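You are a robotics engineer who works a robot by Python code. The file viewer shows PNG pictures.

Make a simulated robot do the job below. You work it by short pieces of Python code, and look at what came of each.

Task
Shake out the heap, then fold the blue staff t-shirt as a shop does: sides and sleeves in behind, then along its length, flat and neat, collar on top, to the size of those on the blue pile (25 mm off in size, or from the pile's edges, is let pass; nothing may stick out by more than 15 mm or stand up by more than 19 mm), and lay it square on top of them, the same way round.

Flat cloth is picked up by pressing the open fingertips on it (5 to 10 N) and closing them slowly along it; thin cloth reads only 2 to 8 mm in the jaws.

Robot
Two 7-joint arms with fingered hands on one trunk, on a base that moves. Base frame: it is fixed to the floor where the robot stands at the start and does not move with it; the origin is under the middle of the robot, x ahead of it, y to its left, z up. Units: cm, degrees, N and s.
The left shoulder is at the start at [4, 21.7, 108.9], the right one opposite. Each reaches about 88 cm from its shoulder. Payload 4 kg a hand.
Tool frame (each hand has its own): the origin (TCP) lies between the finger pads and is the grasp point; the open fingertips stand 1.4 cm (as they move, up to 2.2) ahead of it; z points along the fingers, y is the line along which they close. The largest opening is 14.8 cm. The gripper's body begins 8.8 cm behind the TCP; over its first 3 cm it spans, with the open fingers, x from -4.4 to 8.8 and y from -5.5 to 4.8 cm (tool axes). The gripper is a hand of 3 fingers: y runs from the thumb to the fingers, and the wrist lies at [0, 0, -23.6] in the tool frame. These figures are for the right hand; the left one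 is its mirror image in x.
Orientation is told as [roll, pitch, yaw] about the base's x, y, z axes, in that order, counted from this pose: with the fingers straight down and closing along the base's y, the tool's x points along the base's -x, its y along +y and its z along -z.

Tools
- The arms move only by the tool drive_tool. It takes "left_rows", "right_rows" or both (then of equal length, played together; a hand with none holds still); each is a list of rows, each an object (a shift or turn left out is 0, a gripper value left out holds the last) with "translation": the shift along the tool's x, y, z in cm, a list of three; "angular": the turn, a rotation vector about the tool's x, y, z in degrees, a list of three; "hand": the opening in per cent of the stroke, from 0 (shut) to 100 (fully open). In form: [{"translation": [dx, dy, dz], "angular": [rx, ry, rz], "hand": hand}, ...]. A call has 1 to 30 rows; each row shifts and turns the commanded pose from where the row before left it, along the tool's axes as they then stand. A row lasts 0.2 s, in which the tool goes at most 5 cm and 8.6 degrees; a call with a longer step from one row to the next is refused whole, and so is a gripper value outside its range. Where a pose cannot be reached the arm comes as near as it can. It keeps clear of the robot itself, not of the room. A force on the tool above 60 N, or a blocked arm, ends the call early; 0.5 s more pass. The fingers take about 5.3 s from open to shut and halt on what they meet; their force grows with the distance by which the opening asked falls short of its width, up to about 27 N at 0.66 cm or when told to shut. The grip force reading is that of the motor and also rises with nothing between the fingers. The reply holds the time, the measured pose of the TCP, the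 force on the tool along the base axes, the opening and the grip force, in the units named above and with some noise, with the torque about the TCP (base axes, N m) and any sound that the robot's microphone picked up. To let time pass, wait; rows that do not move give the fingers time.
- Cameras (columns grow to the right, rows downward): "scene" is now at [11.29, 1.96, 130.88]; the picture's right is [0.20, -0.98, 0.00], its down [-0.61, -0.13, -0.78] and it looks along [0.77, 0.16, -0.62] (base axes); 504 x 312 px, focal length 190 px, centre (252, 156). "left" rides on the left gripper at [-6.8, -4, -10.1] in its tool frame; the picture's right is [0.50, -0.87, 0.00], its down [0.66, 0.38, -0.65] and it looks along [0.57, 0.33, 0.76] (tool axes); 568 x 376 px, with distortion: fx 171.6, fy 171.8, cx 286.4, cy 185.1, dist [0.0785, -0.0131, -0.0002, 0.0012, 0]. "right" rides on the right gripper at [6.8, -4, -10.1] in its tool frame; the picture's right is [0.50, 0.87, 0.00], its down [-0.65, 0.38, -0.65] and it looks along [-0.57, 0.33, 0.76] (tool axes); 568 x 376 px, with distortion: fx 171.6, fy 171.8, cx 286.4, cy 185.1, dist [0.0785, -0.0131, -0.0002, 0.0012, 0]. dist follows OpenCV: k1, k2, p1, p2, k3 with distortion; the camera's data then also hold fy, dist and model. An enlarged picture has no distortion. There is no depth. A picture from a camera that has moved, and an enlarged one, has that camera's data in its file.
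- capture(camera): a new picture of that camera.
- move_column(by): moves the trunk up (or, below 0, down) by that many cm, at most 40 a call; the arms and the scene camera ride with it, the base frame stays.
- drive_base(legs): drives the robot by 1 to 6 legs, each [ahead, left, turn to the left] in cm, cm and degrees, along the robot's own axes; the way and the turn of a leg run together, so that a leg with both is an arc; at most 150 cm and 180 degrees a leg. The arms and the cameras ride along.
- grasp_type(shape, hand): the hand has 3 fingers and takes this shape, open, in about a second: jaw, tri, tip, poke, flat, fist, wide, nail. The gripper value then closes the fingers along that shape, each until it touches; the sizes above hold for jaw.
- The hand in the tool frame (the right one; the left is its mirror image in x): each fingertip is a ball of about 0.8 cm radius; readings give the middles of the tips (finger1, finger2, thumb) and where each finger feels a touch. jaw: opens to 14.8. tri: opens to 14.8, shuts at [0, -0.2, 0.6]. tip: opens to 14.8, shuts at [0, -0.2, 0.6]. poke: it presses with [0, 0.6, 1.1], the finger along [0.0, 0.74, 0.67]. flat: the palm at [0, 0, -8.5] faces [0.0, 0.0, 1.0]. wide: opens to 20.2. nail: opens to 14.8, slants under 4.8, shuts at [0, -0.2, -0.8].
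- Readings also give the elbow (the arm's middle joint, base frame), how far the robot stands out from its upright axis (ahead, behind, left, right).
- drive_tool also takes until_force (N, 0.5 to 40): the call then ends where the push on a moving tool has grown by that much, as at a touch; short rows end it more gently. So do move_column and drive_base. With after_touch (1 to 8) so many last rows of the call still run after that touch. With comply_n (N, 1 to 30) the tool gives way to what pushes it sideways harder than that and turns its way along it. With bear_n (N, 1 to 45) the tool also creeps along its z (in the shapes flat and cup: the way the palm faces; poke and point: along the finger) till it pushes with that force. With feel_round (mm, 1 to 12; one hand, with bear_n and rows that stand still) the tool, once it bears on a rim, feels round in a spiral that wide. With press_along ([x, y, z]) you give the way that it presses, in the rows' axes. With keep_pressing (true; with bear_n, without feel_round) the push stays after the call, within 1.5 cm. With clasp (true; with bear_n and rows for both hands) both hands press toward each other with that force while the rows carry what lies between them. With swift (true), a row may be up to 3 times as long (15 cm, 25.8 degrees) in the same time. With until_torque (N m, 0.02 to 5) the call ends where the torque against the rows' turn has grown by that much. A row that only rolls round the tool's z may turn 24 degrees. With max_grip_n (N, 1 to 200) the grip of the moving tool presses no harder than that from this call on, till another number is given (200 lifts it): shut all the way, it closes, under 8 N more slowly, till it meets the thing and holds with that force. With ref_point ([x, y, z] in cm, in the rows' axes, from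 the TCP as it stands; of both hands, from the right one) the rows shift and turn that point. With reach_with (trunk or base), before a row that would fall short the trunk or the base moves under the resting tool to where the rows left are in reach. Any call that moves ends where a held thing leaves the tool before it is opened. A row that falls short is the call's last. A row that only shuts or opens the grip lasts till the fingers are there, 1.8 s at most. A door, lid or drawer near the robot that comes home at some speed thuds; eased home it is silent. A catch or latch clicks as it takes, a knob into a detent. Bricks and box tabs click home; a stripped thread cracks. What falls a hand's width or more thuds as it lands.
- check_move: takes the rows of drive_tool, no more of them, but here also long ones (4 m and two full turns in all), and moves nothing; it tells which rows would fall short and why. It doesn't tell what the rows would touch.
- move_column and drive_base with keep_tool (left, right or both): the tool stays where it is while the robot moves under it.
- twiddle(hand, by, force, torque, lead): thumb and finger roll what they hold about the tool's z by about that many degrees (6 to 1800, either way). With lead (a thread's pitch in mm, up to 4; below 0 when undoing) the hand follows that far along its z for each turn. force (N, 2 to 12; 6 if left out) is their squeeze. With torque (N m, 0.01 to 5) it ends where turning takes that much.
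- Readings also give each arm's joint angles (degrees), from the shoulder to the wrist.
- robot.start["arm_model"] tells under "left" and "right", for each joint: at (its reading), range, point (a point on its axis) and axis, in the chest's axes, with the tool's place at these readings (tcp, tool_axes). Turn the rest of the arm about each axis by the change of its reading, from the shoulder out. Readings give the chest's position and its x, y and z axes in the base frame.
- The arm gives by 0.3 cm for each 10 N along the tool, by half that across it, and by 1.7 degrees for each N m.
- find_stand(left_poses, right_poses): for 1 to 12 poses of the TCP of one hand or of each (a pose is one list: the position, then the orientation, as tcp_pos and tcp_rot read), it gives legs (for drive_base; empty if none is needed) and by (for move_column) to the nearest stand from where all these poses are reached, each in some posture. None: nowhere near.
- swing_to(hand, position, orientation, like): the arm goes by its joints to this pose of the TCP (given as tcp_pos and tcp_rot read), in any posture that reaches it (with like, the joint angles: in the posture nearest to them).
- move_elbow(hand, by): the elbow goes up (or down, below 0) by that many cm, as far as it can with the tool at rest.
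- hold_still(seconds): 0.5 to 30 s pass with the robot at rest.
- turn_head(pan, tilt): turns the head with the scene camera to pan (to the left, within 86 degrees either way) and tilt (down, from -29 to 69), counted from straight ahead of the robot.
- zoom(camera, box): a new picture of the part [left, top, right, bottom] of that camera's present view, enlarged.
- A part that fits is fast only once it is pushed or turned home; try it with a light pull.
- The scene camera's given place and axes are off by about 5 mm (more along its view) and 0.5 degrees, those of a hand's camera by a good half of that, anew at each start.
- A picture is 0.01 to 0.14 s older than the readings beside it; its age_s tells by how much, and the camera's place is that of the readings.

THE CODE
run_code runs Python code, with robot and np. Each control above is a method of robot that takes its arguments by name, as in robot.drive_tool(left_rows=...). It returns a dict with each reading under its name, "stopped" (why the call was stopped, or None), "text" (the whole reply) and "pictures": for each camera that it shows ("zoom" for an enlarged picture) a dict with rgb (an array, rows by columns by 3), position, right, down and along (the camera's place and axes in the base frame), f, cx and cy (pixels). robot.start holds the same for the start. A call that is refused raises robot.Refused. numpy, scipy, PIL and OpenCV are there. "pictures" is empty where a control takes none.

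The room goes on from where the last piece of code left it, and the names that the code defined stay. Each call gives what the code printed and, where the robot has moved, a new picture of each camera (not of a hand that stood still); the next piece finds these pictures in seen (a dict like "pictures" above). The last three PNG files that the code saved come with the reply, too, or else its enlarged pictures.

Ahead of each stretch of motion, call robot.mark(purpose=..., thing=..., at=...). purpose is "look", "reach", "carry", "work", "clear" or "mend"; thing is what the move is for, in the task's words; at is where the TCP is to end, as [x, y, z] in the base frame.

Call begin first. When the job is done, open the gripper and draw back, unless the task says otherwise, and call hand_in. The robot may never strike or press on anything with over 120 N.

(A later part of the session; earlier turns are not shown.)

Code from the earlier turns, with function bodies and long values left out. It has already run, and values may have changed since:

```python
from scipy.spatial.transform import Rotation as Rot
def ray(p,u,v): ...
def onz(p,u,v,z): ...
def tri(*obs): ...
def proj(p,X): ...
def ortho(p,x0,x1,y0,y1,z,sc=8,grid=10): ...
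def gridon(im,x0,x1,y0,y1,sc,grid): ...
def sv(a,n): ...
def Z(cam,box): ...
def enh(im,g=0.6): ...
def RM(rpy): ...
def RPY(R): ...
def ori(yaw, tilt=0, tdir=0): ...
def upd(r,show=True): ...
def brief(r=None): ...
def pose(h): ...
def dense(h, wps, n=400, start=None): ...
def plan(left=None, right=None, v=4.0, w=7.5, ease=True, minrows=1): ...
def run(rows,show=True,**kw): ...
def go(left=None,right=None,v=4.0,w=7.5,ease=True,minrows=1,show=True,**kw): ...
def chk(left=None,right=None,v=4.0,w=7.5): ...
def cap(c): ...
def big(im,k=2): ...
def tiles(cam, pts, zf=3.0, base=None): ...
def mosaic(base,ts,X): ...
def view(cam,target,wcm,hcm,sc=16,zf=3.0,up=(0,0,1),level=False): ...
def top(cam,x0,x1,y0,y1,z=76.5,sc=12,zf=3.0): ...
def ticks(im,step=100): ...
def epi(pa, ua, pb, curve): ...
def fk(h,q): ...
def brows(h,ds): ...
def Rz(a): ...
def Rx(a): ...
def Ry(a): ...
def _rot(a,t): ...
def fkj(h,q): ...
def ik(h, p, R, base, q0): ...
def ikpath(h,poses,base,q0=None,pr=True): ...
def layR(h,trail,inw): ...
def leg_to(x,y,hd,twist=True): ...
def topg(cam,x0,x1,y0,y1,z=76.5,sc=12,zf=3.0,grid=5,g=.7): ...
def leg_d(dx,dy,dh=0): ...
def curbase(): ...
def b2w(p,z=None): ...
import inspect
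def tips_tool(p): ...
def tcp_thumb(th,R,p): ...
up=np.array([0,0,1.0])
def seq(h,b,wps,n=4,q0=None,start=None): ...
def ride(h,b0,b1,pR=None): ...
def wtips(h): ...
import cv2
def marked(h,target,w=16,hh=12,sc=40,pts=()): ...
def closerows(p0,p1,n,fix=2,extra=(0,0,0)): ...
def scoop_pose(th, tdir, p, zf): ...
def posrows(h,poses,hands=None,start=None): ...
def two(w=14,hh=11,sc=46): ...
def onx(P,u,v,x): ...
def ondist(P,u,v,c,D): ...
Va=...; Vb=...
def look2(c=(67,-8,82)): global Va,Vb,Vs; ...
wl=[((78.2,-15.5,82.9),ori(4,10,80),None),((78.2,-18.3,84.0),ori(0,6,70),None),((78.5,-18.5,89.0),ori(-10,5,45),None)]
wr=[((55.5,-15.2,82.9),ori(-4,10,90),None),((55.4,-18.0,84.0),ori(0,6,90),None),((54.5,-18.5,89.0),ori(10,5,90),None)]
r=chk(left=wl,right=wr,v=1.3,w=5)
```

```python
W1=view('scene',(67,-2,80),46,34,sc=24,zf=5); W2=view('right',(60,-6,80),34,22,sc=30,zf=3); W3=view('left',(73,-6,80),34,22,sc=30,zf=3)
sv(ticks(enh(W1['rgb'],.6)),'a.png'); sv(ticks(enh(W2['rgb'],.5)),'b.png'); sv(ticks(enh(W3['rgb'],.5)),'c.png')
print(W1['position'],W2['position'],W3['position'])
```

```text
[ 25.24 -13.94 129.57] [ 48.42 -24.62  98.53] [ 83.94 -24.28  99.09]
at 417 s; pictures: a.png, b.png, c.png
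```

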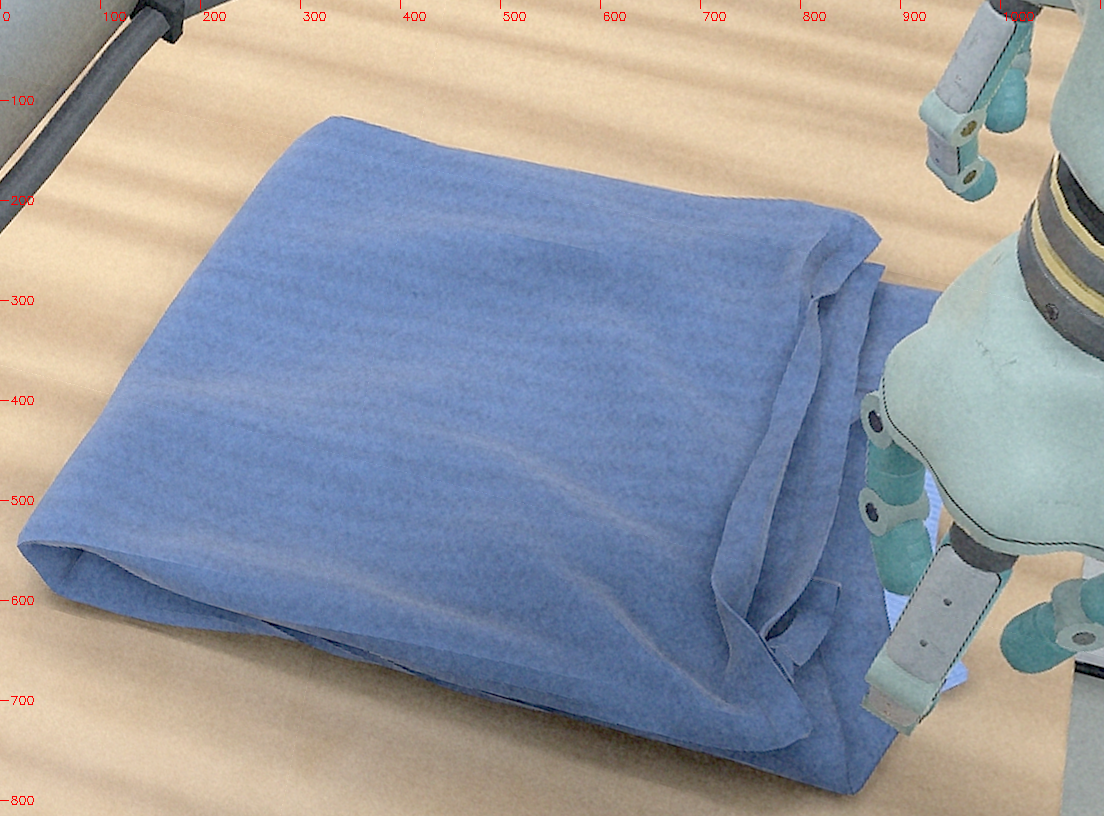

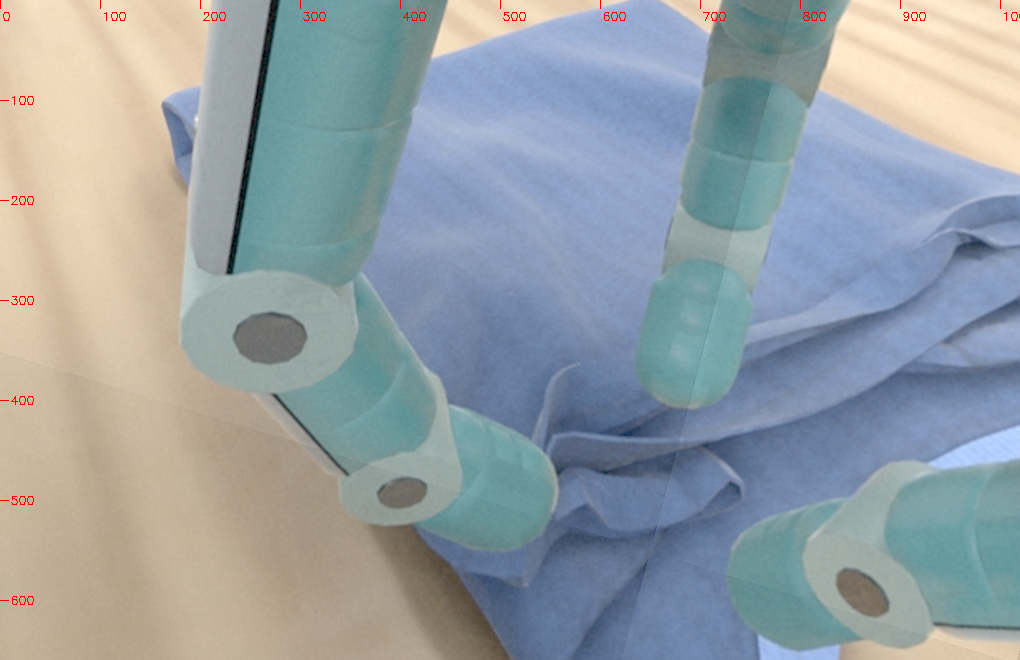

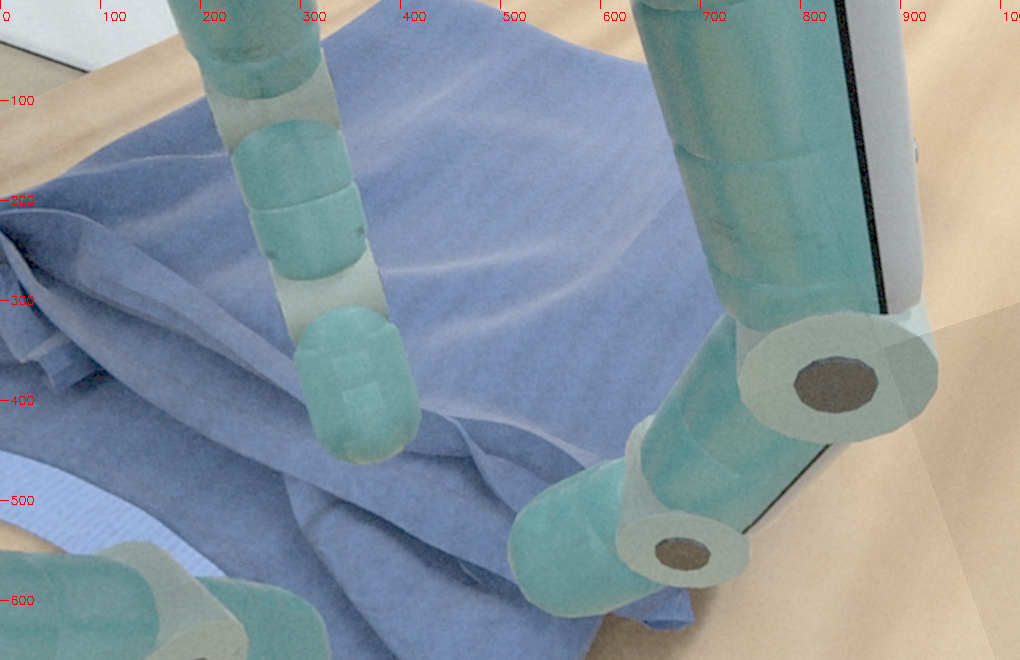

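```python
pts={'fold near outer':[(W1,18,543),(W2,162,103)],'fold near low':[(W1,50,591),(W2,177,166)],
'fold far':[(W1,335,116),(W2,640,-2)],
'hem kink far':[(W1,815,297),(W2,950,231),(W3,458,421)],
'hem curl near':[(W1,711,580),(W2,578,365),(W3,50,208)],
'near flap corner':[(W1,841,584),(W2,744,495),(W3,53,390)],
'near hem corner':[(W1,808,736),(W2,528,584)],
'far hem corner':[(W1,881,240),(W3,693,622)],
}
for k,v in pts.items():
    X,e=tri(*v); print(k,X.round(1),e)
X1=view('right',(75,-12,80),20,12,sc=40,zf=5); X2=view('left',(56,-12,80),20,12,sc=40,zf=5)
sv(np.vstack([ticks(enh(X1['rgb'],.5)),ticks(enh(X2['rgb'],.5))]),'a.png')
X3=view('left',(80,4,80),22,12,sc=40,zf=4); X4=view('right',(84,70,80),50,14,sc=17.6,zf=6)
sv(np.vstack([ticks(enh(X3['rgb'],.5)),ticks(enh(X4['rgb'],.5))[:,:880]]),'b.png')
```

```text
fold near outer [54.3 15.6 80.7] [0.11, 0.11]
fold near low [54.2 15.  77.8] [0.04, 0.04]
fold far [80.2 12.6 81.8] [0.16, 0.16]
hem kink far [ 74.7 -11.5  81.8] [0.03, 0.11, 0.08]
hem curl near [ 58.5 -11.   82.9] [0.65, 0.45, 0.47]
near flap corner [ 61.8 -15.2  79.6] [0.19, 0.16, 0.27]
near hem corner [ 54.9 -14.8  80.3] [0.29, 0.29]
far hem corner [ 82.  -13.2  79.6] [0.6, 0.6]
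at 417 s; pictures: a.png, b.png
```

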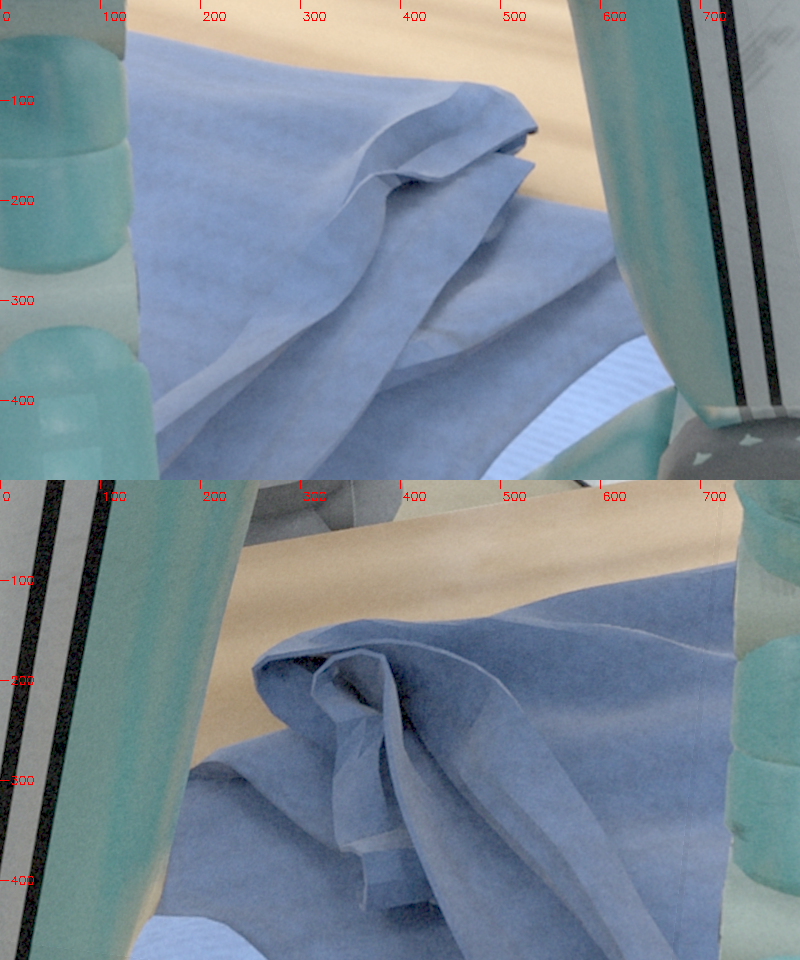

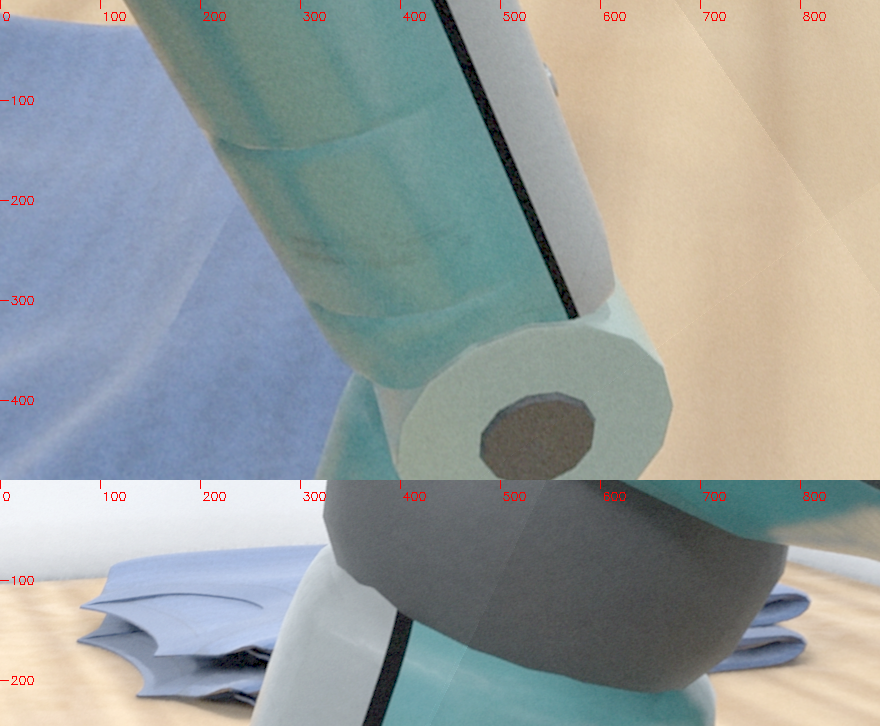

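```python
def tcp_f(m,R,p): return np.array(m,float)-R@tips_tool(p)[:2].mean(0)
Rb=ori(0,22,-90); PB=30
robot.mark(purpose='work',thing='hem of the blue staff t-shirt (smooth it flat)',at=[60,-17,82])
def stroke(x,zs):
    return [(tcp_f((x,-7.0,85.5),Rb,PB),Rb,PB),(tcp_f((x,-7.8,zs[0]),Rb,PB),Rb,None),(tcp_f((x,-11.5,zs[1]),Rb,PB),Rb,None),(tcp_f((x,-14.5,zs[2]),Rb,PB),Rb,None),(tcp_f((x,-16.0,85.0),Rb,PB),Rb,None)]
wl=stroke(74.3,(82.3,81.7,81.3)); wr=stroke(59.6,(82.3,81.6,81.2))
r=chk(left=wl,right=wr,v=1.5,w=6)
if 'fall short' not in r['text']:
    go(left=wl[:2],right=wr[:2],v=2.2,w=6); go(left=wl[2:],right=wr[2:],v=0.8,w=6)
    W1=view('scene',(67,-2,80),46,34,sc=24,zf=5); sv(ticks(enh(W1['rgb'],.6)),'a.png')
    X1=view('right',(72,-12,80),24,12,sc=40,zf=5); X2=view('left',(60,-12,80),24,12,sc=40,zf=5)
    sv(np.vstack([ticks(enh(X1['rgb'],.5)),ticks(enh(X2['rgb'],.5))]),'b.png')
```

```text
19 rows: right hand would fall short: row 9 (row 9: joint 2 at its end (1 is at the shoulder); short by 0.6 cm and 3.0 degrees; another posture of the arm reaches the last pose; with reach_with the robot looks for a place from which the rows are in reach)
left fingertips at the last pose, as now bent (base frame): [[76.4, -16.2, 85.1], [72.2, -16.2, 85.1], [74.3, -19.6, 86.6]]
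right fingertips at the last pose, as now bent (base frame): [[57.5, -16.2, 85.1], [61.7, -16.3, 85.1], [59.6, -19.6, 86.5]]
at 417 s; pictures: scene
```

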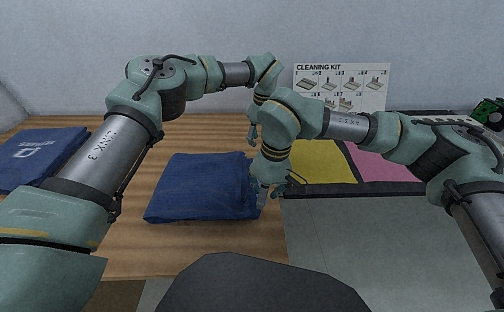

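```python
Rb=ori(0,13,-90)
wl=stroke(74.3,(82.3,81.7,81.3)); wr=stroke(59.6,(82.3,81.6,81.2))
wl[0]=(wl[0][0]+up,)+wl[0][1:]; wr[0]=(wr[0][0]+up,)+wr[0][1:]
# come down behind the curl: thumb first clears it
r=chk(left=wl,right=wr,v=1.5,w=6)
if 'fall short' not in r['text']:
    go(left=wl[:2],right=wr[:2],v=2.2,w=6); go(left=wl[2:],right=wr[2:],v=0.8,w=6)
    W1=view('scene',(67,-2,80),46,34,sc=24,zf=5); sv(ticks(enh(W1['rgb'],.6)),'a.png')
    X1=view('right',(72,-12,80),24,12,sc=40,zf=5); X2=view('left',(60,-12,80),24,12,sc=40,zf=5)
    sv(np.vstack([ticks(enh(X1['rgb'],.5)),ticks(enh(X2['rgb'],.5))]),'b.png')
```

```text
20 rows: every row is in reach
left fingertips at the last pose, as now bent (base frame): [[76.4, -16.3, 85.1], [72.2, -16.3, 85.0], [74.3, -19.8, 86.0]]
right fingertips at the last pose, as now bent (base frame): [[57.5, -16.2, 85.1], [61.7, -16.3, 85.1], [59.6, -19.8, 85.9]]
t 420.0 stopped: None base [14.12, -12.76, -14.3] chest z 108.07
  left [74.41, -9.06, 83.21] [-13.1, -0.2, 0.0] F [0.4, -1.1, 0.2] gap 4.54 gf 0.1 q [96, 38, -104, 85, -101, 82, -54]
  right [59.54, -9.12, 83.21] [-13.2, 0.2, 0.0] F [0.2, 0.8, 0.3] gap 4.36 gf 0.0 q [93, -18, -98, 71, -128, 118, 125]
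t 424.2 stopped: None base [14.12, -12.76, -14.3] chest z 108.03
  left [74.28, -17.42, 85.87] [-13.1, -0.2, 0.0] F [0.4, -1.5, -0.4] gap 4.54 gf 0.0 q [98, 26, -102, 79, -100, 84, -50]
  right [59.6, -17.35, 85.92] [-13.2, 0.2, 0.0] F [-0.7, 0.1, 0.0] gap 4.37 gf 0.0 q [96, -5, -96, 85, -128, 120, 124]
at 424 s; pictures: scene, right, left, a.png, b.png
```

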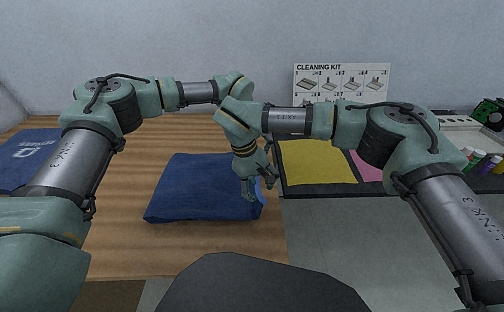

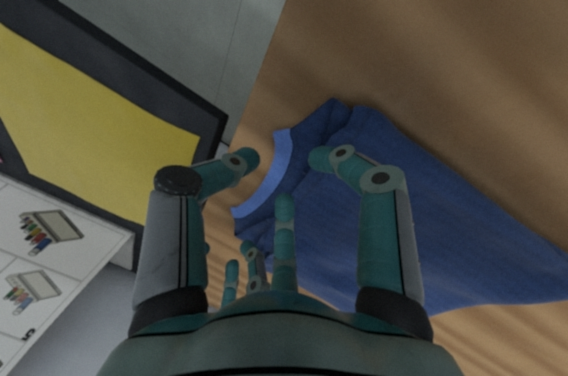

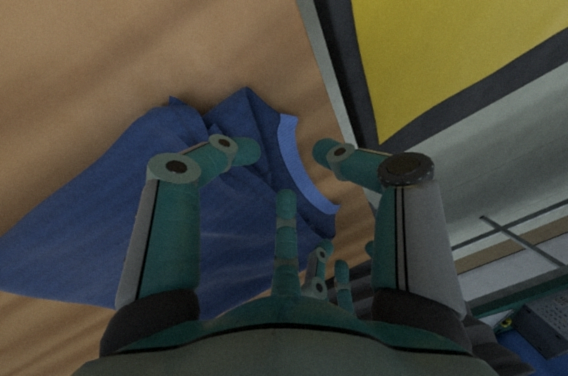

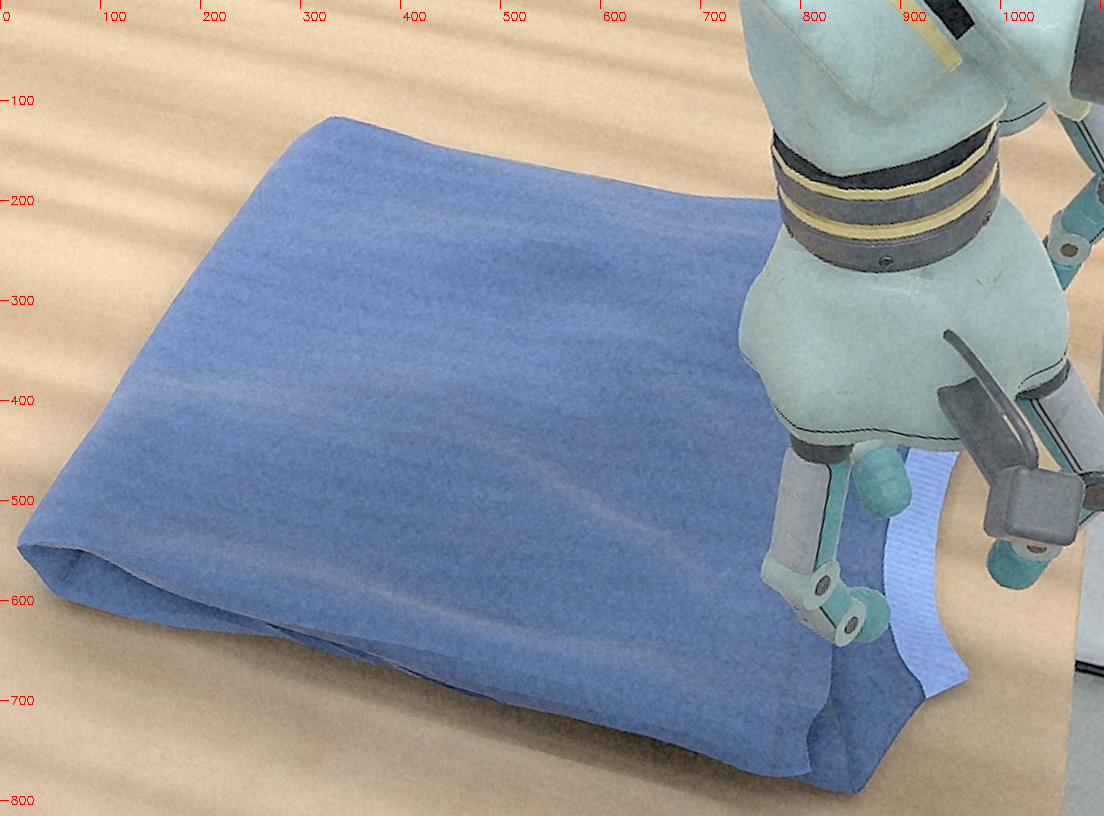

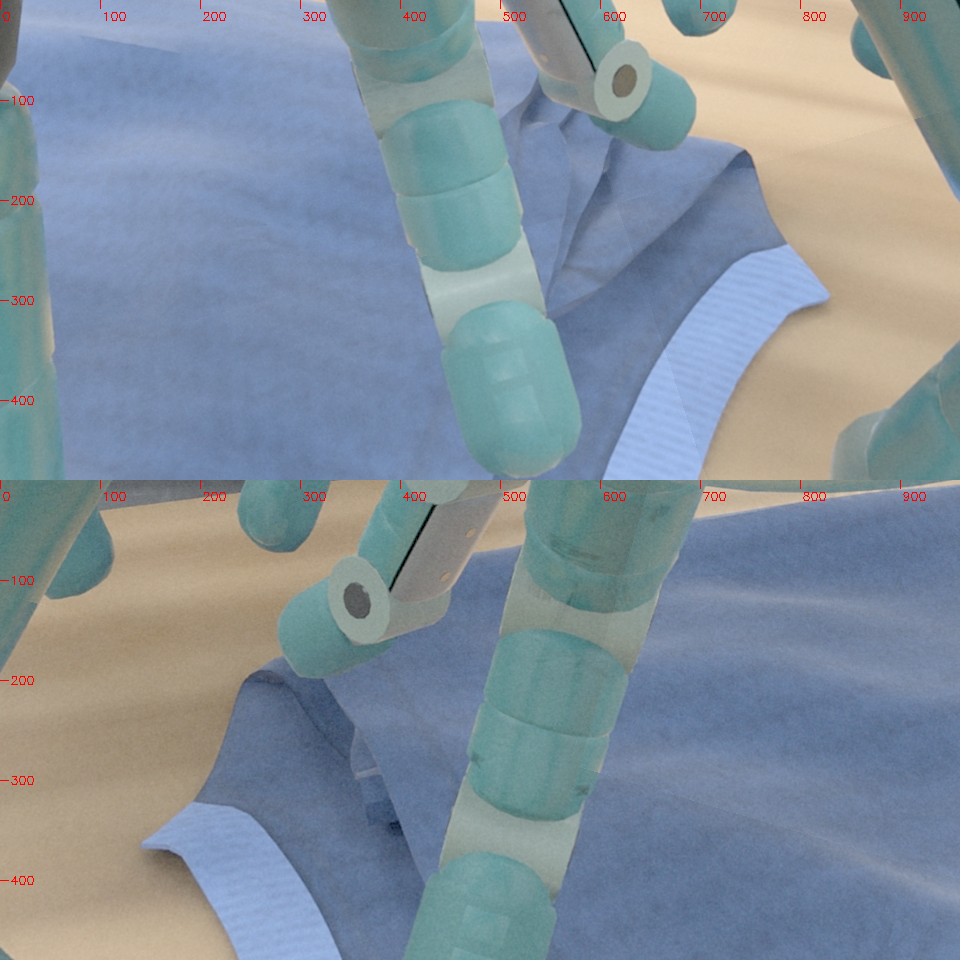

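```python
a=topg('left',68,88,-22,2,z=80.0,sc=26,zf=3,grid=2,g=.5); b=topg('right',47,67,-22,2,z=80.0,sc=26,zf=3,grid=2,g=.5)
sv(np.hstack([a,b]),'a.png')
Y1=view('left',(78,-12,80),16,14,sc=40,zf=3,up=(0,1,0.2)); Y2=view('right',(56,-12,80),16,14,sc=40,zf=3,up=(0,1,0.2))
sv(np.hstack([ticks(enh(Y1['rgb'],.5)),ticks(enh(Y2['rgb'],.5))]),'b.png'); print(Y1['position'],Y2['position'])
```

```text
[ 81.16 -18.96  96.67] [ 52.74 -18.91  96.7 ]
at 424 s; pictures: a.png, b.png
```

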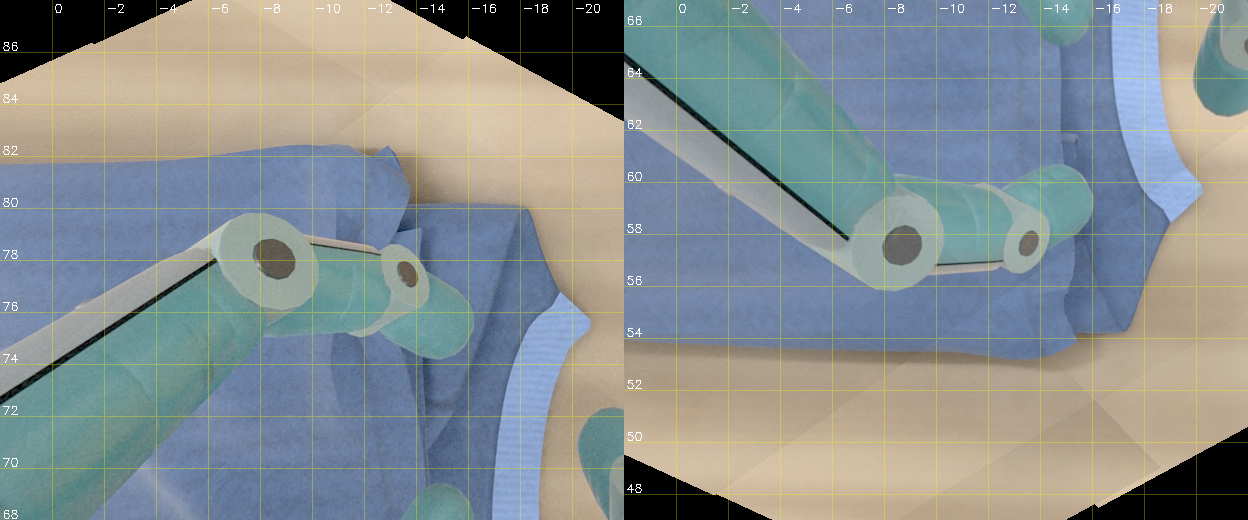

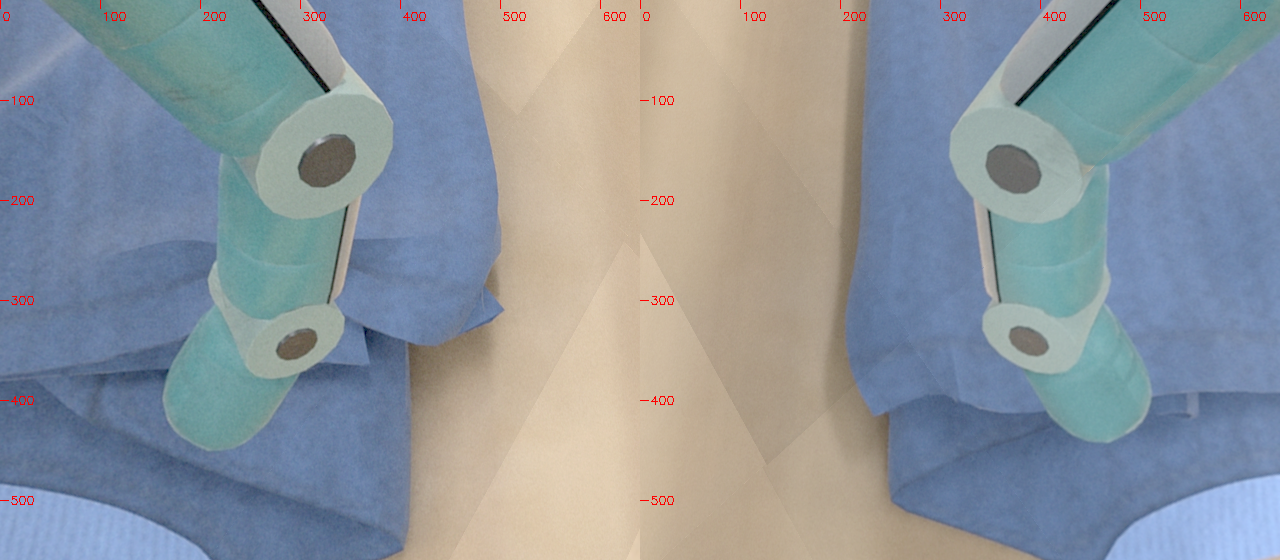

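```python
K=np.array([[171.6,0,286.4],[0,171.8,185.1],[0,0,1]]); Dd=np.array([0.0785,-0.0131,-0.0002,0.0012,0])
def toolray(u,v):
    x,y=cv2.undistortPoints(np.array([[[u,v]]],float),K,Dd)[0,0]
    return np.array([-6.8,-4,-10.1]),x*np.array([0.50,-0.87,0])+y*np.array([0.66,0.38,-0.65])+np.array([0.57,0.33,0.76])
for p,pts in((5,[(317,163),(375,174)]),(22,[(336,154),(397,168)]),(30,[(341,153),(403,167)]),(36,[(346,150),(412,168)])):
    o=[]
    for (u,v),hw in zip(pts,(0.8,0.95)):
        c,d=toolray(u,v); q=c+d*(-hw-c[0])/d[0]; o.append(q[1:].round(2).tolist())
    print(p,'tip',tips_tool(p)[2,1:].round(2),o)
b0=curbase(); print(b0)
RLg=ori(70,15,160); RRg=ori(-65,15,25)
for b in [(14,13,-45,108),(14,10,-40,108),(14,15,-50,108),(14,5,-35,108)]:
    print('base',b)
    for h,t,R in(('left',(78.5,-11,81),RLg),('right',(55.5,-11.5,81),RRg)):
        p0,R0=pose(h)
        q,res=seq(h,b,[(p0+3*up,R0),(np.array(t)+6*up,R),(t,R)],start=(p0,R0),n=5)
        for x in res: print(' ',h[0],x)
```

```text
5 tip [-1.17  0.6 ] [[-2.67, -1.29], [-5.0, -4.1]]
22 tip [-2.43  0.6 ] [[-3.87, -1.26], [-5.79, -4.22]]
30 tip [-3.02  0.6 ] [[-4.14, -1.38], [-5.97, -4.29]]
36 tip [-3.46  0.6 ] [[-4.44, -1.31], [-6.17, -4.5]]
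(14.12, -12.76, -14.3, 108.03)
base (14, 13, -45, 108)
  l ([74, -17, 89], np.float64(0.0), 56, 15, [99, 33, -101, 69, -105, 88, -35])
  l ([78, -11, 87], np.float64(0.2), 65, 11, [92, 13, -103, 11, -118, 130, -24])
  l ([78, -11, 81], np.float64(0.2), 65, 11, [87, 13, -105, 11, -111, 121, -19])
  r ([60, -17, 89], np.float64(0.0), 58, 5, [105, -19, -111, 63, -121, 108, 89])
  r ([56, -12, 87], np.float64(0.0), 49, 10, [88, 4, -85, 92, -126, 97, 169])
  r ([56, -12, 81], np.float64(0.0), 50, 7, [78, 4, -82, 92, -137, 100, 166])
base (14, 10, -40, 108)
  l ([74, -17, 89], np.float64(0.0), 51, 17, [87, 46, -88, 88, -102, 60, -26])
  l ([78, -11, 87], np.float64(0.2), 65, 11, [93, 10, -109, 11, -112, 129, -25])
  l ([78, -11, 81], np.float64(0.3), 65, 10, [87, 10, -106, 11, -110, 121, -21])
  r ([60, -17, 89], np.float64(7.6), 57, 5, [105, -20, -121, 67, -141, 127, 93])
  r ([56, -12, 87], np.float64(0.0), 47, 8, [81, 5, -76, 98, -139, 110, 169])
  r ([56, -12, 81], np.float64(0.0), 47, 6, [73, 6, -77, 98, -146, 108, 168])
base (14, 15, -50, 108)
  l ([74, -17, 89], np.float64(0.0), 47, 19, [67, 62, -76, 97, -93, 24, -21])
  l ([78, -11, 87], np.float64(0.0), 64, 13, [95, 22, -112, 23, -106, 125, -14])
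  l ([78, -11, 81], np.float64(0.0), 64, 13, [88, 21, -107, 20, -107, 118, -12])
  r ([60, -17, 89], np.float64(24.1), 58, 6, [98, -20, -137, 62, -161, 141, 85])
  r ([56, -12, 87], np.float64(0.0), 52, 9, [87, 0, -83, 86, -126, 98, 161])
  r ([56, -12, 81], np.float64(0.0), 52, 7, [80, 0, -84, 85, -132, 96, 161])
base (14, 5, -35, 108)
  l ([74, -17, 89], np.float64(0.0), 51, 13, [36, 43, -38, 88, -52, 35, -90])
  l ([78, -11, 87], np.float64(0.0), 64, 11, [100, 11, -138, 26, -77, 116, -17])
  l ([78, -11, 81], np.float64(0.0), 64, 11, [90, 13, -114, 24, -100, 116, -15])
  r ([60, -17, 89], np.float64(26.0), 60, 6, [91, -20, -144, 52, -161, 161, 73])
  r ([56, -12, 87], np.float64(0.4), 45, 6, [75, 4, -70, 103, -152, 123, 169])
  r ([56, -12, 81], np.float64(0.4), 45, 4, [68, 4, -73, 103, -157, 119, 169])
at 424 s; pictures: none, as the robot has not moved
```

```python
robot.mark(purpose='reach',thing='collar end of the folded blue staff t-shirt',at=[79.5,-11,80.5])
upd(robot.drive_base(legs=[leg_to(13.8,8.0,-45)]))
upd(robot.turn_head(pan=32,tilt=42),False)
Z1=view('left',(78,-12,80),20,12,sc=44,zf=4); Z2=view('right',(76,-12,80),20,12,sc=44,zf=6)
sv(np.vstack([ticks(enh(Z1['rgb'],.5)),ticks(enh(Z2['rgb'],.5))]),'a.png'); print(Z1['position'],Z2['position'])
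sv(topg('scene',46,90,-28,24,z=80.0,sc=18,zf=4,grid=2),'b.png')
```

```text
t 426.7 stopped: None base [13.92, 7.89, -44.5] chest z 108.03
  left [63.87, -26.44, 85.88] [-12.9, 0.0, -30.0] F [0.1, -1.5, -0.3] gap 4.54 gf 0.1 q [98, 26, -102, 78, -100, 84, -50]
  right [51.24, -19.02, 85.93] [-13.2, 0.2, -29.9] F [-0.1, 0.0, -0.3] gap 4.37 gf 0.0 q [96, -5, -96, 84, -128, 120, 124]
[ 69.07 -31.17  96.64] [ 44.53 -16.94  96.7 ]
at 428 s; pictures: scene, right, left, a.png, b.png
```

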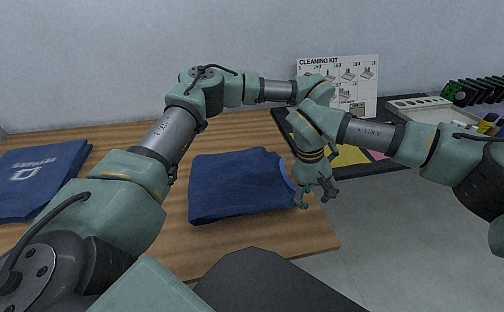

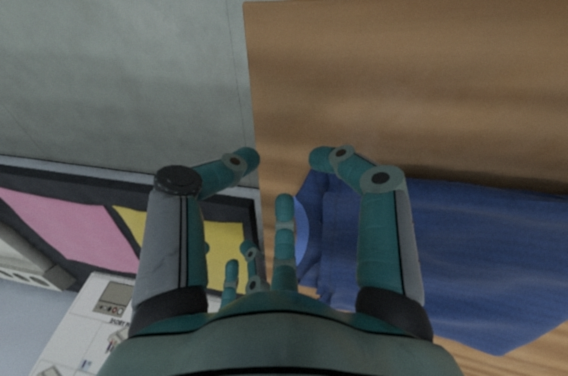

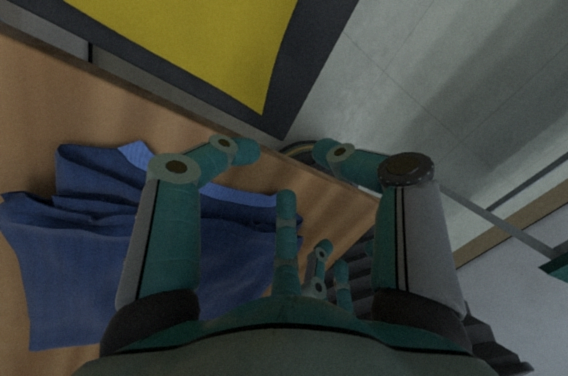

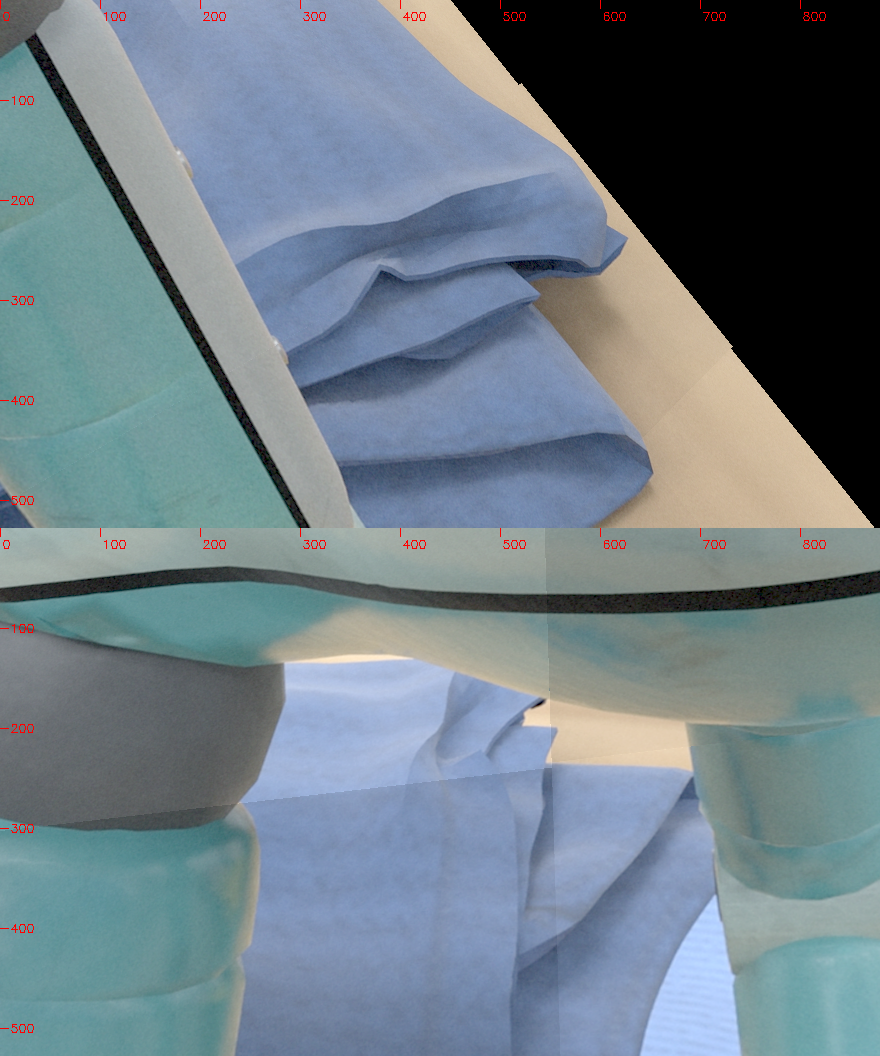

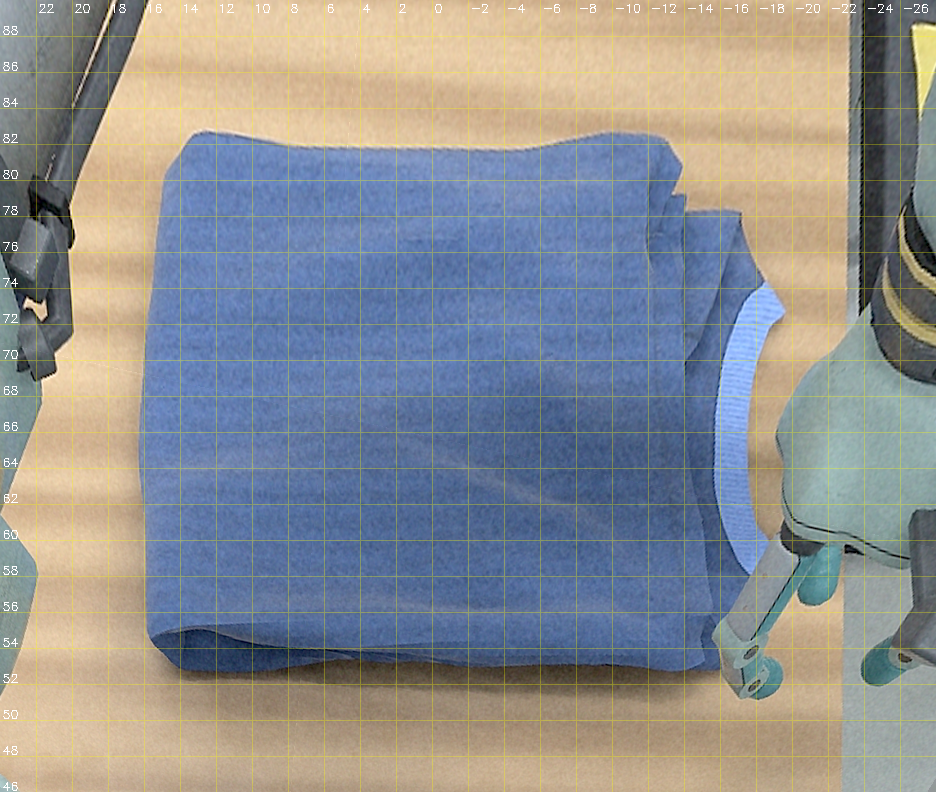

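```python
from scipy.optimize import least_squares
def hpose(az,p,z,fix,xy):
    # az: thumb azimuth; z: heights of tips [+x finger, -x finger, thumb]; fix: index or 'm' (finger middle), xy its place
    T=tips_tool(p); R0=ori(az+90)
    f=lambda w:(lambda q:(q[:2]-q[2])-(np.array(z[:2])-z[2]))((T@(Rot.from_rotvec([w[0],w[1],0]).as_matrix()@R0).T)[:,2])
    w=least_squares(f,[0,0]).x; R=Rot.from_rotvec([w[0],w[1],0]).as_matrix()@R0
    W=T@R.T; ref=W[:2].mean(0) if fix=='m' else W[fix]
    t=np.array([xy[0]-ref[0],xy[1]-ref[1],z[2]-W[2,2]])
    return t,R
def show(t,R,p): print(t.round(1),'tilt %.0f'%np.degrees(np.arccos(-R[2,2])),(t+tips_tool(p)@R.T).round(1).tolist())
ML=(75.8,-9.3); AR=(58.3,-10.8)
L0=hpose(-10,60,(81.6,81.6,79.0),'m',ML); show(*L0,60)
R0_=hpose(212,44,(81.9,80.9,79.0),1,AR); show(*R0_,44)
wl=[((71,-18,88.5),ori(25,8,-90),60),(L0[0]+5*up,L0[1],60),(L0[0]+3.2*up,L0[1],60)]
wr=[((53,-15,87.5),ori(-45,0,0),44),(R0_[0]+5*up,R0_[1],44),(R0_[0]+3.2*up,R0_[1],44)]
r=chk(left=wl+[(L0[0],L0[1],60)],right=wr+[(R0_[0],R0_[1],44)])
```

```text
[73.6 -8.9 80.2] tilt 161 [[75.0, -13.8, 81.6], [76.6, -4.8, 81.6], [68.5, -8.0, 79.0]]
[58.4 -6.8 80.1] tilt 155 [[55.6, -4.4, 81.9], [58.3, -10.8, 80.9], [62.0, -5.1, 79.0]]
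24 rows: left hand would fall short: row 3, 4, 21, 22 (row 3: the arm would meet the other arm; short by 1.6 cm and 6.0 degrees; another posture of the arm reaches the last pose; with reach_with the robot looks for a place from which the rows are in reach)
right hand would fall short: row 3, 16, 17, 18, 19, 20, 21, 22, 23, 24 (row 3: the arm would meet the other arm; short by 0.6 cm and 3.0 degrees; no clear posture reaches the last pose from here; it does with the base -14.1 cm ahead and 14.1 to the left; with reach_with the robot looks for a place from which the rows are in reach)
left fingertips at the last pose, as now bent (base frame): [[63.0, -27.6, 109.2], [65.2, -27.4, 104.5], [61.6, -23.9, 105.8]]
right fingertips at the last pose, as now bent (base frame): [[49.3, -17.5, 101.3], [53.6, -18.2, 98.5], [53.9, -18.3, 103.7]]
at 428 s; pictures: scene
```

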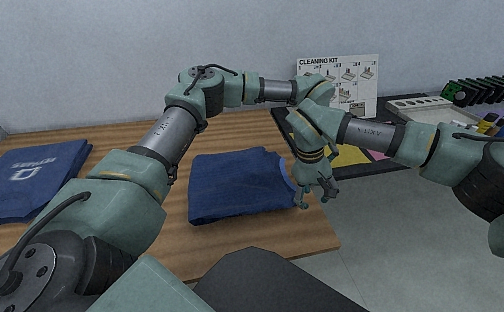

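```python
def hpose(az,p,z,fix,xy):
    T=tips_tool(p); R0=ori(az+90)
    g=np.linalg.solve(T[:2,:2]-T[2,:2],np.array(z[:2])-z[2]); u=R0@np.array([g[0],g[1],0])
    R=ori(az+90,np.degrees(np.arcsin(min(.95,np.linalg.norm(g)))),np.degrees(np.arctan2(u[1],u[0])))
    W=T@R.T; ref=W[:2].mean(0) if fix=='m' else W[fix]
    return np.array([xy[0]-ref[0],xy[1]-ref[1],z[2]-W[2,2]]),R
L0=hpose(-10,60,(81.6,81.6,79.0),'m',ML); show(*L0,60)
R0_=hpose(212,44,(81.9,80.9,79.0),1,AR); show(*R0_,44)
wl=[((71,-18,88.5),ori(25,8,-90),60),(L0[0]+5*up,L0[1],60),(L0[0]+3.2*up,L0[1],60)]
wr=[((53,-15,87.5),ori(-45,0,0),44),(R0_[0]+5*up,R0_[1],44),(R0_[0]+3.2*up,R0_[1],44)]
r=chk(left=wl+[(L0[0],L0[1],60)],right=wr+[(R0_[0],R0_[1],44)])
```

```text
[73.9 -9.  74.3] tilt 125 [[75.0, -13.8, 72.5], [76.6, -4.8, 72.5], [71.4, -8.5, 79.0]]
[58.3 -7.6 75.4] tilt 118 [[55.1, -5.0, 75.3], [58.3, -10.8, 72.9], [60.2, -8.0, 79.0]]
18 rows: left hand would fall short: row 3, 4, 12, 13, 14, 15, 16 (row 3: the arm would meet the other arm; short by 1.4 cm and 6.0 degrees; the last pose is in reach with the trunk moved by -5.0 cm; with reach_with the robot looks for a place from which the rows are in reach)
right hand would fall short: row 3, 17, 18 (row 3: the arm would meet the other arm; short by 0.6 cm and 3.0 degrees; no clear posture reaches the last pose from here; it does with the base 10.0 cm ahead and 0.0 to the left; it does with the tool turned by [0.0, -15.0, 1.0] degrees about the base axes; with reach_with the robot looks for a place from which the rows are in reach)
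left fingertips at the last pose, as now bent (base frame): [[67.1, -21.3, 111.4], [69.3, -21.1, 106.6], [64.4, -22.8, 107.2]]
right fingertips at the last pose, as now bent (base frame): [[52.4, -12.0, 102.0], [57.2, -12.1, 100.0], [54.8, -16.6, 101.3]]
at 428 s; pictures: scene
```

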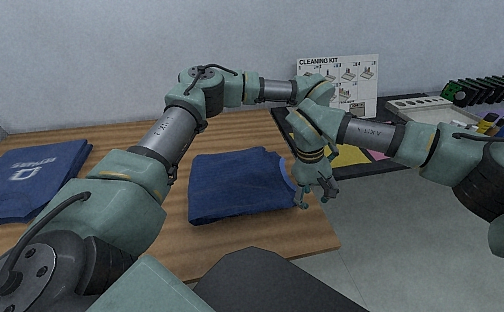

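```python
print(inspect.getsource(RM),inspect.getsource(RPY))
R0=np.diag([-1.0,1,-1])
import dis
names=set()
for f in [RM,RPY,ik,ikpath,view,top,tiles,mosaic,proj,ray,onz,cap,enh,sv,plan,topg,gridon,ticks,curbase]:
    for n in f.__code__.co_names:
        if n in globals() and not callable(globals()[n]) and not inspect.ismodule(globals()[n]): names.add((f.__name__,n))
print(sorted(names))
print(pose('left')[1].round(2), wtips('left').round(1))
L0=hpose(-10,60,(81.6,81.6,79.0),'m',ML); show(*L0,60)
R0_=hpose(212,44,(81.9,80.9,79.0),1,AR); show(*R0_,44)
wl=[((71,-18,88.5),ori(25,8,-90),60),(L0[0]+5*up,L0[1],60),(L0[0]+3.2*up,L0[1],60)]
wr=[((53,-15,87.5),ori(-45,0,0),44),(R0_[0]+5*up,R0_[1],44),(R0_[0]+3.2*up,R0_[1],44)]
r=chk(left=wl+[(L0[0],L0[1],60)],right=wr+[(R0_[0],R0_[1],44)])
```

```text
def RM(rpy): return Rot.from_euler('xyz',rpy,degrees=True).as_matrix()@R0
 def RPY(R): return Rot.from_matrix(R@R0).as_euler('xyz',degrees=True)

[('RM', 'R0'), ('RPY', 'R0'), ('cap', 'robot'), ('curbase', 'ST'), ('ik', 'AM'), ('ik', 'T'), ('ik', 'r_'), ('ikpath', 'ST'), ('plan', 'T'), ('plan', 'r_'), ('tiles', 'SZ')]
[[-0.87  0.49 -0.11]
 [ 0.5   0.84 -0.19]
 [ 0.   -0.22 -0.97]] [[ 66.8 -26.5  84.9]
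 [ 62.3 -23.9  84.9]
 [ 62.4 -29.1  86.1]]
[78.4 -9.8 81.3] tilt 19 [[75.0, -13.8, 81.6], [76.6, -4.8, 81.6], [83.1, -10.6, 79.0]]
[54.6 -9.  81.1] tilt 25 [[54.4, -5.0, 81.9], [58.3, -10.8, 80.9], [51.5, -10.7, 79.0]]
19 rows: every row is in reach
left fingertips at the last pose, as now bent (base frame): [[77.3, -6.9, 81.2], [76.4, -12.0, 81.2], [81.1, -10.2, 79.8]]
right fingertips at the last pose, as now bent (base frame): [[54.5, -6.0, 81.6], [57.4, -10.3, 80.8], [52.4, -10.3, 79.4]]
at 428 s; pictures: scene
```

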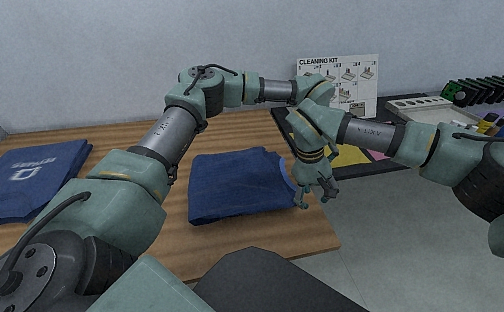

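```python
for az in(190,198,205):
    Rq=hpose(az,46,(81.3,81.0,79.0),'m',(57.9,-9.8)); show(*Rq,46)
    wr=[((53,-15,87.5),ori(-45,0,0),46),(Rq[0]+5*up,Rq[1],46),(Rq[0]+3.2*up,Rq[1],46)]
    Rend=hpose(az,12,(80.3,80.3,80.6),'m',(57.9,-9.8))
    r=chk(left=wl+[(L0[0],L0[1],60),(L0[0],L0[1],60)],right=wr+[(Rq[0],Rq[1],46),(Rend[0],Rend[1],12)])
```

```text
[ 55.8 -10.2  81. ] tilt 20 [[57.2, -6.2, 81.3], [58.6, -13.4, 81.0], [52.1, -10.8, 79.0]]
22 rows: right hand would fall short: row 17 (row 17: joint 5, 7 at its end (1 is at the shoulder); short by 1.0 cm and 1.0 degrees; another posture of the arm reaches the last pose; with reach_with the robot looks for a place from which the rows are in reach)
left fingertips at the last pose, as now bent (base frame): [[77.3, -6.9, 81.2], [76.4, -12.0, 81.2], [81.1, -10.2, 79.9]]
right fingertips at the last pose, as now bent (base frame): [[58.1, -7.2, 80.3], [59.0, -12.3, 80.3], [54.1, -10.5, 80.8]]
[ 55.8 -10.5  81. ] tilt 20 [[56.8, -6.3, 81.3], [59.0, -13.3, 81.0], [52.2, -11.6, 79.0]]
22 rows: every row is in reach
left fingertips at the last pose, as now bent (base frame): [[77.3, -6.9, 81.2], [76.4, -12.0, 81.2], [81.1, -10.2, 79.9]]
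right fingertips at the last pose, as now bent (base frame): [[57.7, -7.2, 80.3], [59.3, -12.1, 80.3], [54.3, -11.0, 80.8]]
[ 55.9 -10.7  81. ] tilt 20 [[56.3, -6.5, 81.3], [59.5, -13.1, 81.0], [52.5, -12.3, 79.0]]
22 rows: every row is in reach
left fingertips at the last pose, as now bent (base frame): [[77.3, -6.9, 81.2], [76.4, -12.0, 81.2], [81.1, -10.2, 79.9]]
right fingertips at the last pose, as now bent (base frame): [[57.4, -7.2, 80.3], [59.6, -11.9, 80.3], [54.5, -11.4, 80.8]]
at 428 s; pictures: scene
```

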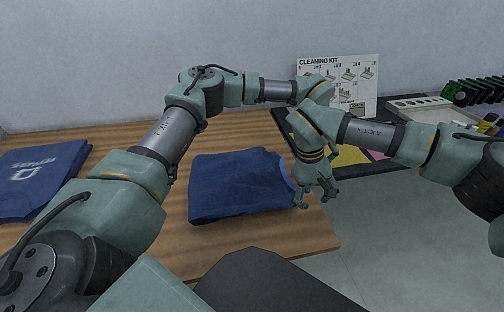

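```python
MR=(58.0,-10.0); AZR=200; AZL=-12
Rq=hpose(AZR,50,(81.5,81.2,79.0),'m',MR); L0=hpose(AZL,60,(81.6,81.6,79.0),'m',ML)
wl=[((71,-18,88.5),ori(25,8,-90),60),(L0[0]+5*up,L0[1],60),(L0[0]+3.0*up,L0[1],60)]
wr=[((53,-15,87.5),ori(-45,0,0),50),(Rq[0]+5*up,Rq[1],50),(Rq[0]+3.0*up,Rq[1],50)]
r=chk(left=wl,right=wr)
def look3(sc=36):
    global Va,Vb
    Va=view('left',(79,-10,80),18,16,sc=sc,zf=3); Vb=view('right',(55,-10,80),18,16,sc=sc,zf=3)
    sv(np.hstack([ticks(enh(Va['rgb'],.5)),ticks(enh(Vb['rgb'],.5))]),'a.png')
    for h in('left','right'): print(h,wtips(h).round(2).tolist())
if 'fall short' not in r['text']:
    go(left=wl,right=wr); look3()
    a=topg('left',68,88,-22,2,z=79.0,sc=26,zf=3,grid=2,g=.5); b=topg('right',47,67,-22,2,z=79.0,sc=26,zf=3,grid=2,g=.5)
    sv(np.hstack([a,b]),'b.png')
```

```text
18 rows: every row is in reach
left fingertips at the last pose, as now bent (base frame): [[77.3, -6.9, 84.2], [76.2, -12.0, 84.2], [81.0, -10.3, 82.9]]
right fingertips at the last pose, as now bent (base frame): [[56.4, -7.8, 84.2], [58.3, -12.7, 84.0], [53.4, -11.6, 82.5]]
t 433.0 stopped: None base [13.93, 7.89, -44.5] chest z 108.08
  left [78.41, -9.81, 84.28] [19.3, -0.2, 78.2] F [-0.4, -0.5, -0.1] gap 8.78 gf 0.1 q [96, 31, -113, 43, -98, 117, 2]
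  right [55.84, -10.8, 84.12] [20.3, 2.1, -69.7] F [0.2, -0.7, 0.4] gap 7.33 gf 0.1 q [72, -1, -72, 100, -150, 111, 173]
left [[76.73, -4.87, 84.57], [74.9, -13.63, 84.58], [83.03, -10.77, 82.05]]
right [[56.67, -6.41, 84.48], [59.25, -13.68, 84.1], [52.09, -12.1, 81.98]]
at 433 s; pictures: scene, right, left, a.png, b.png
```

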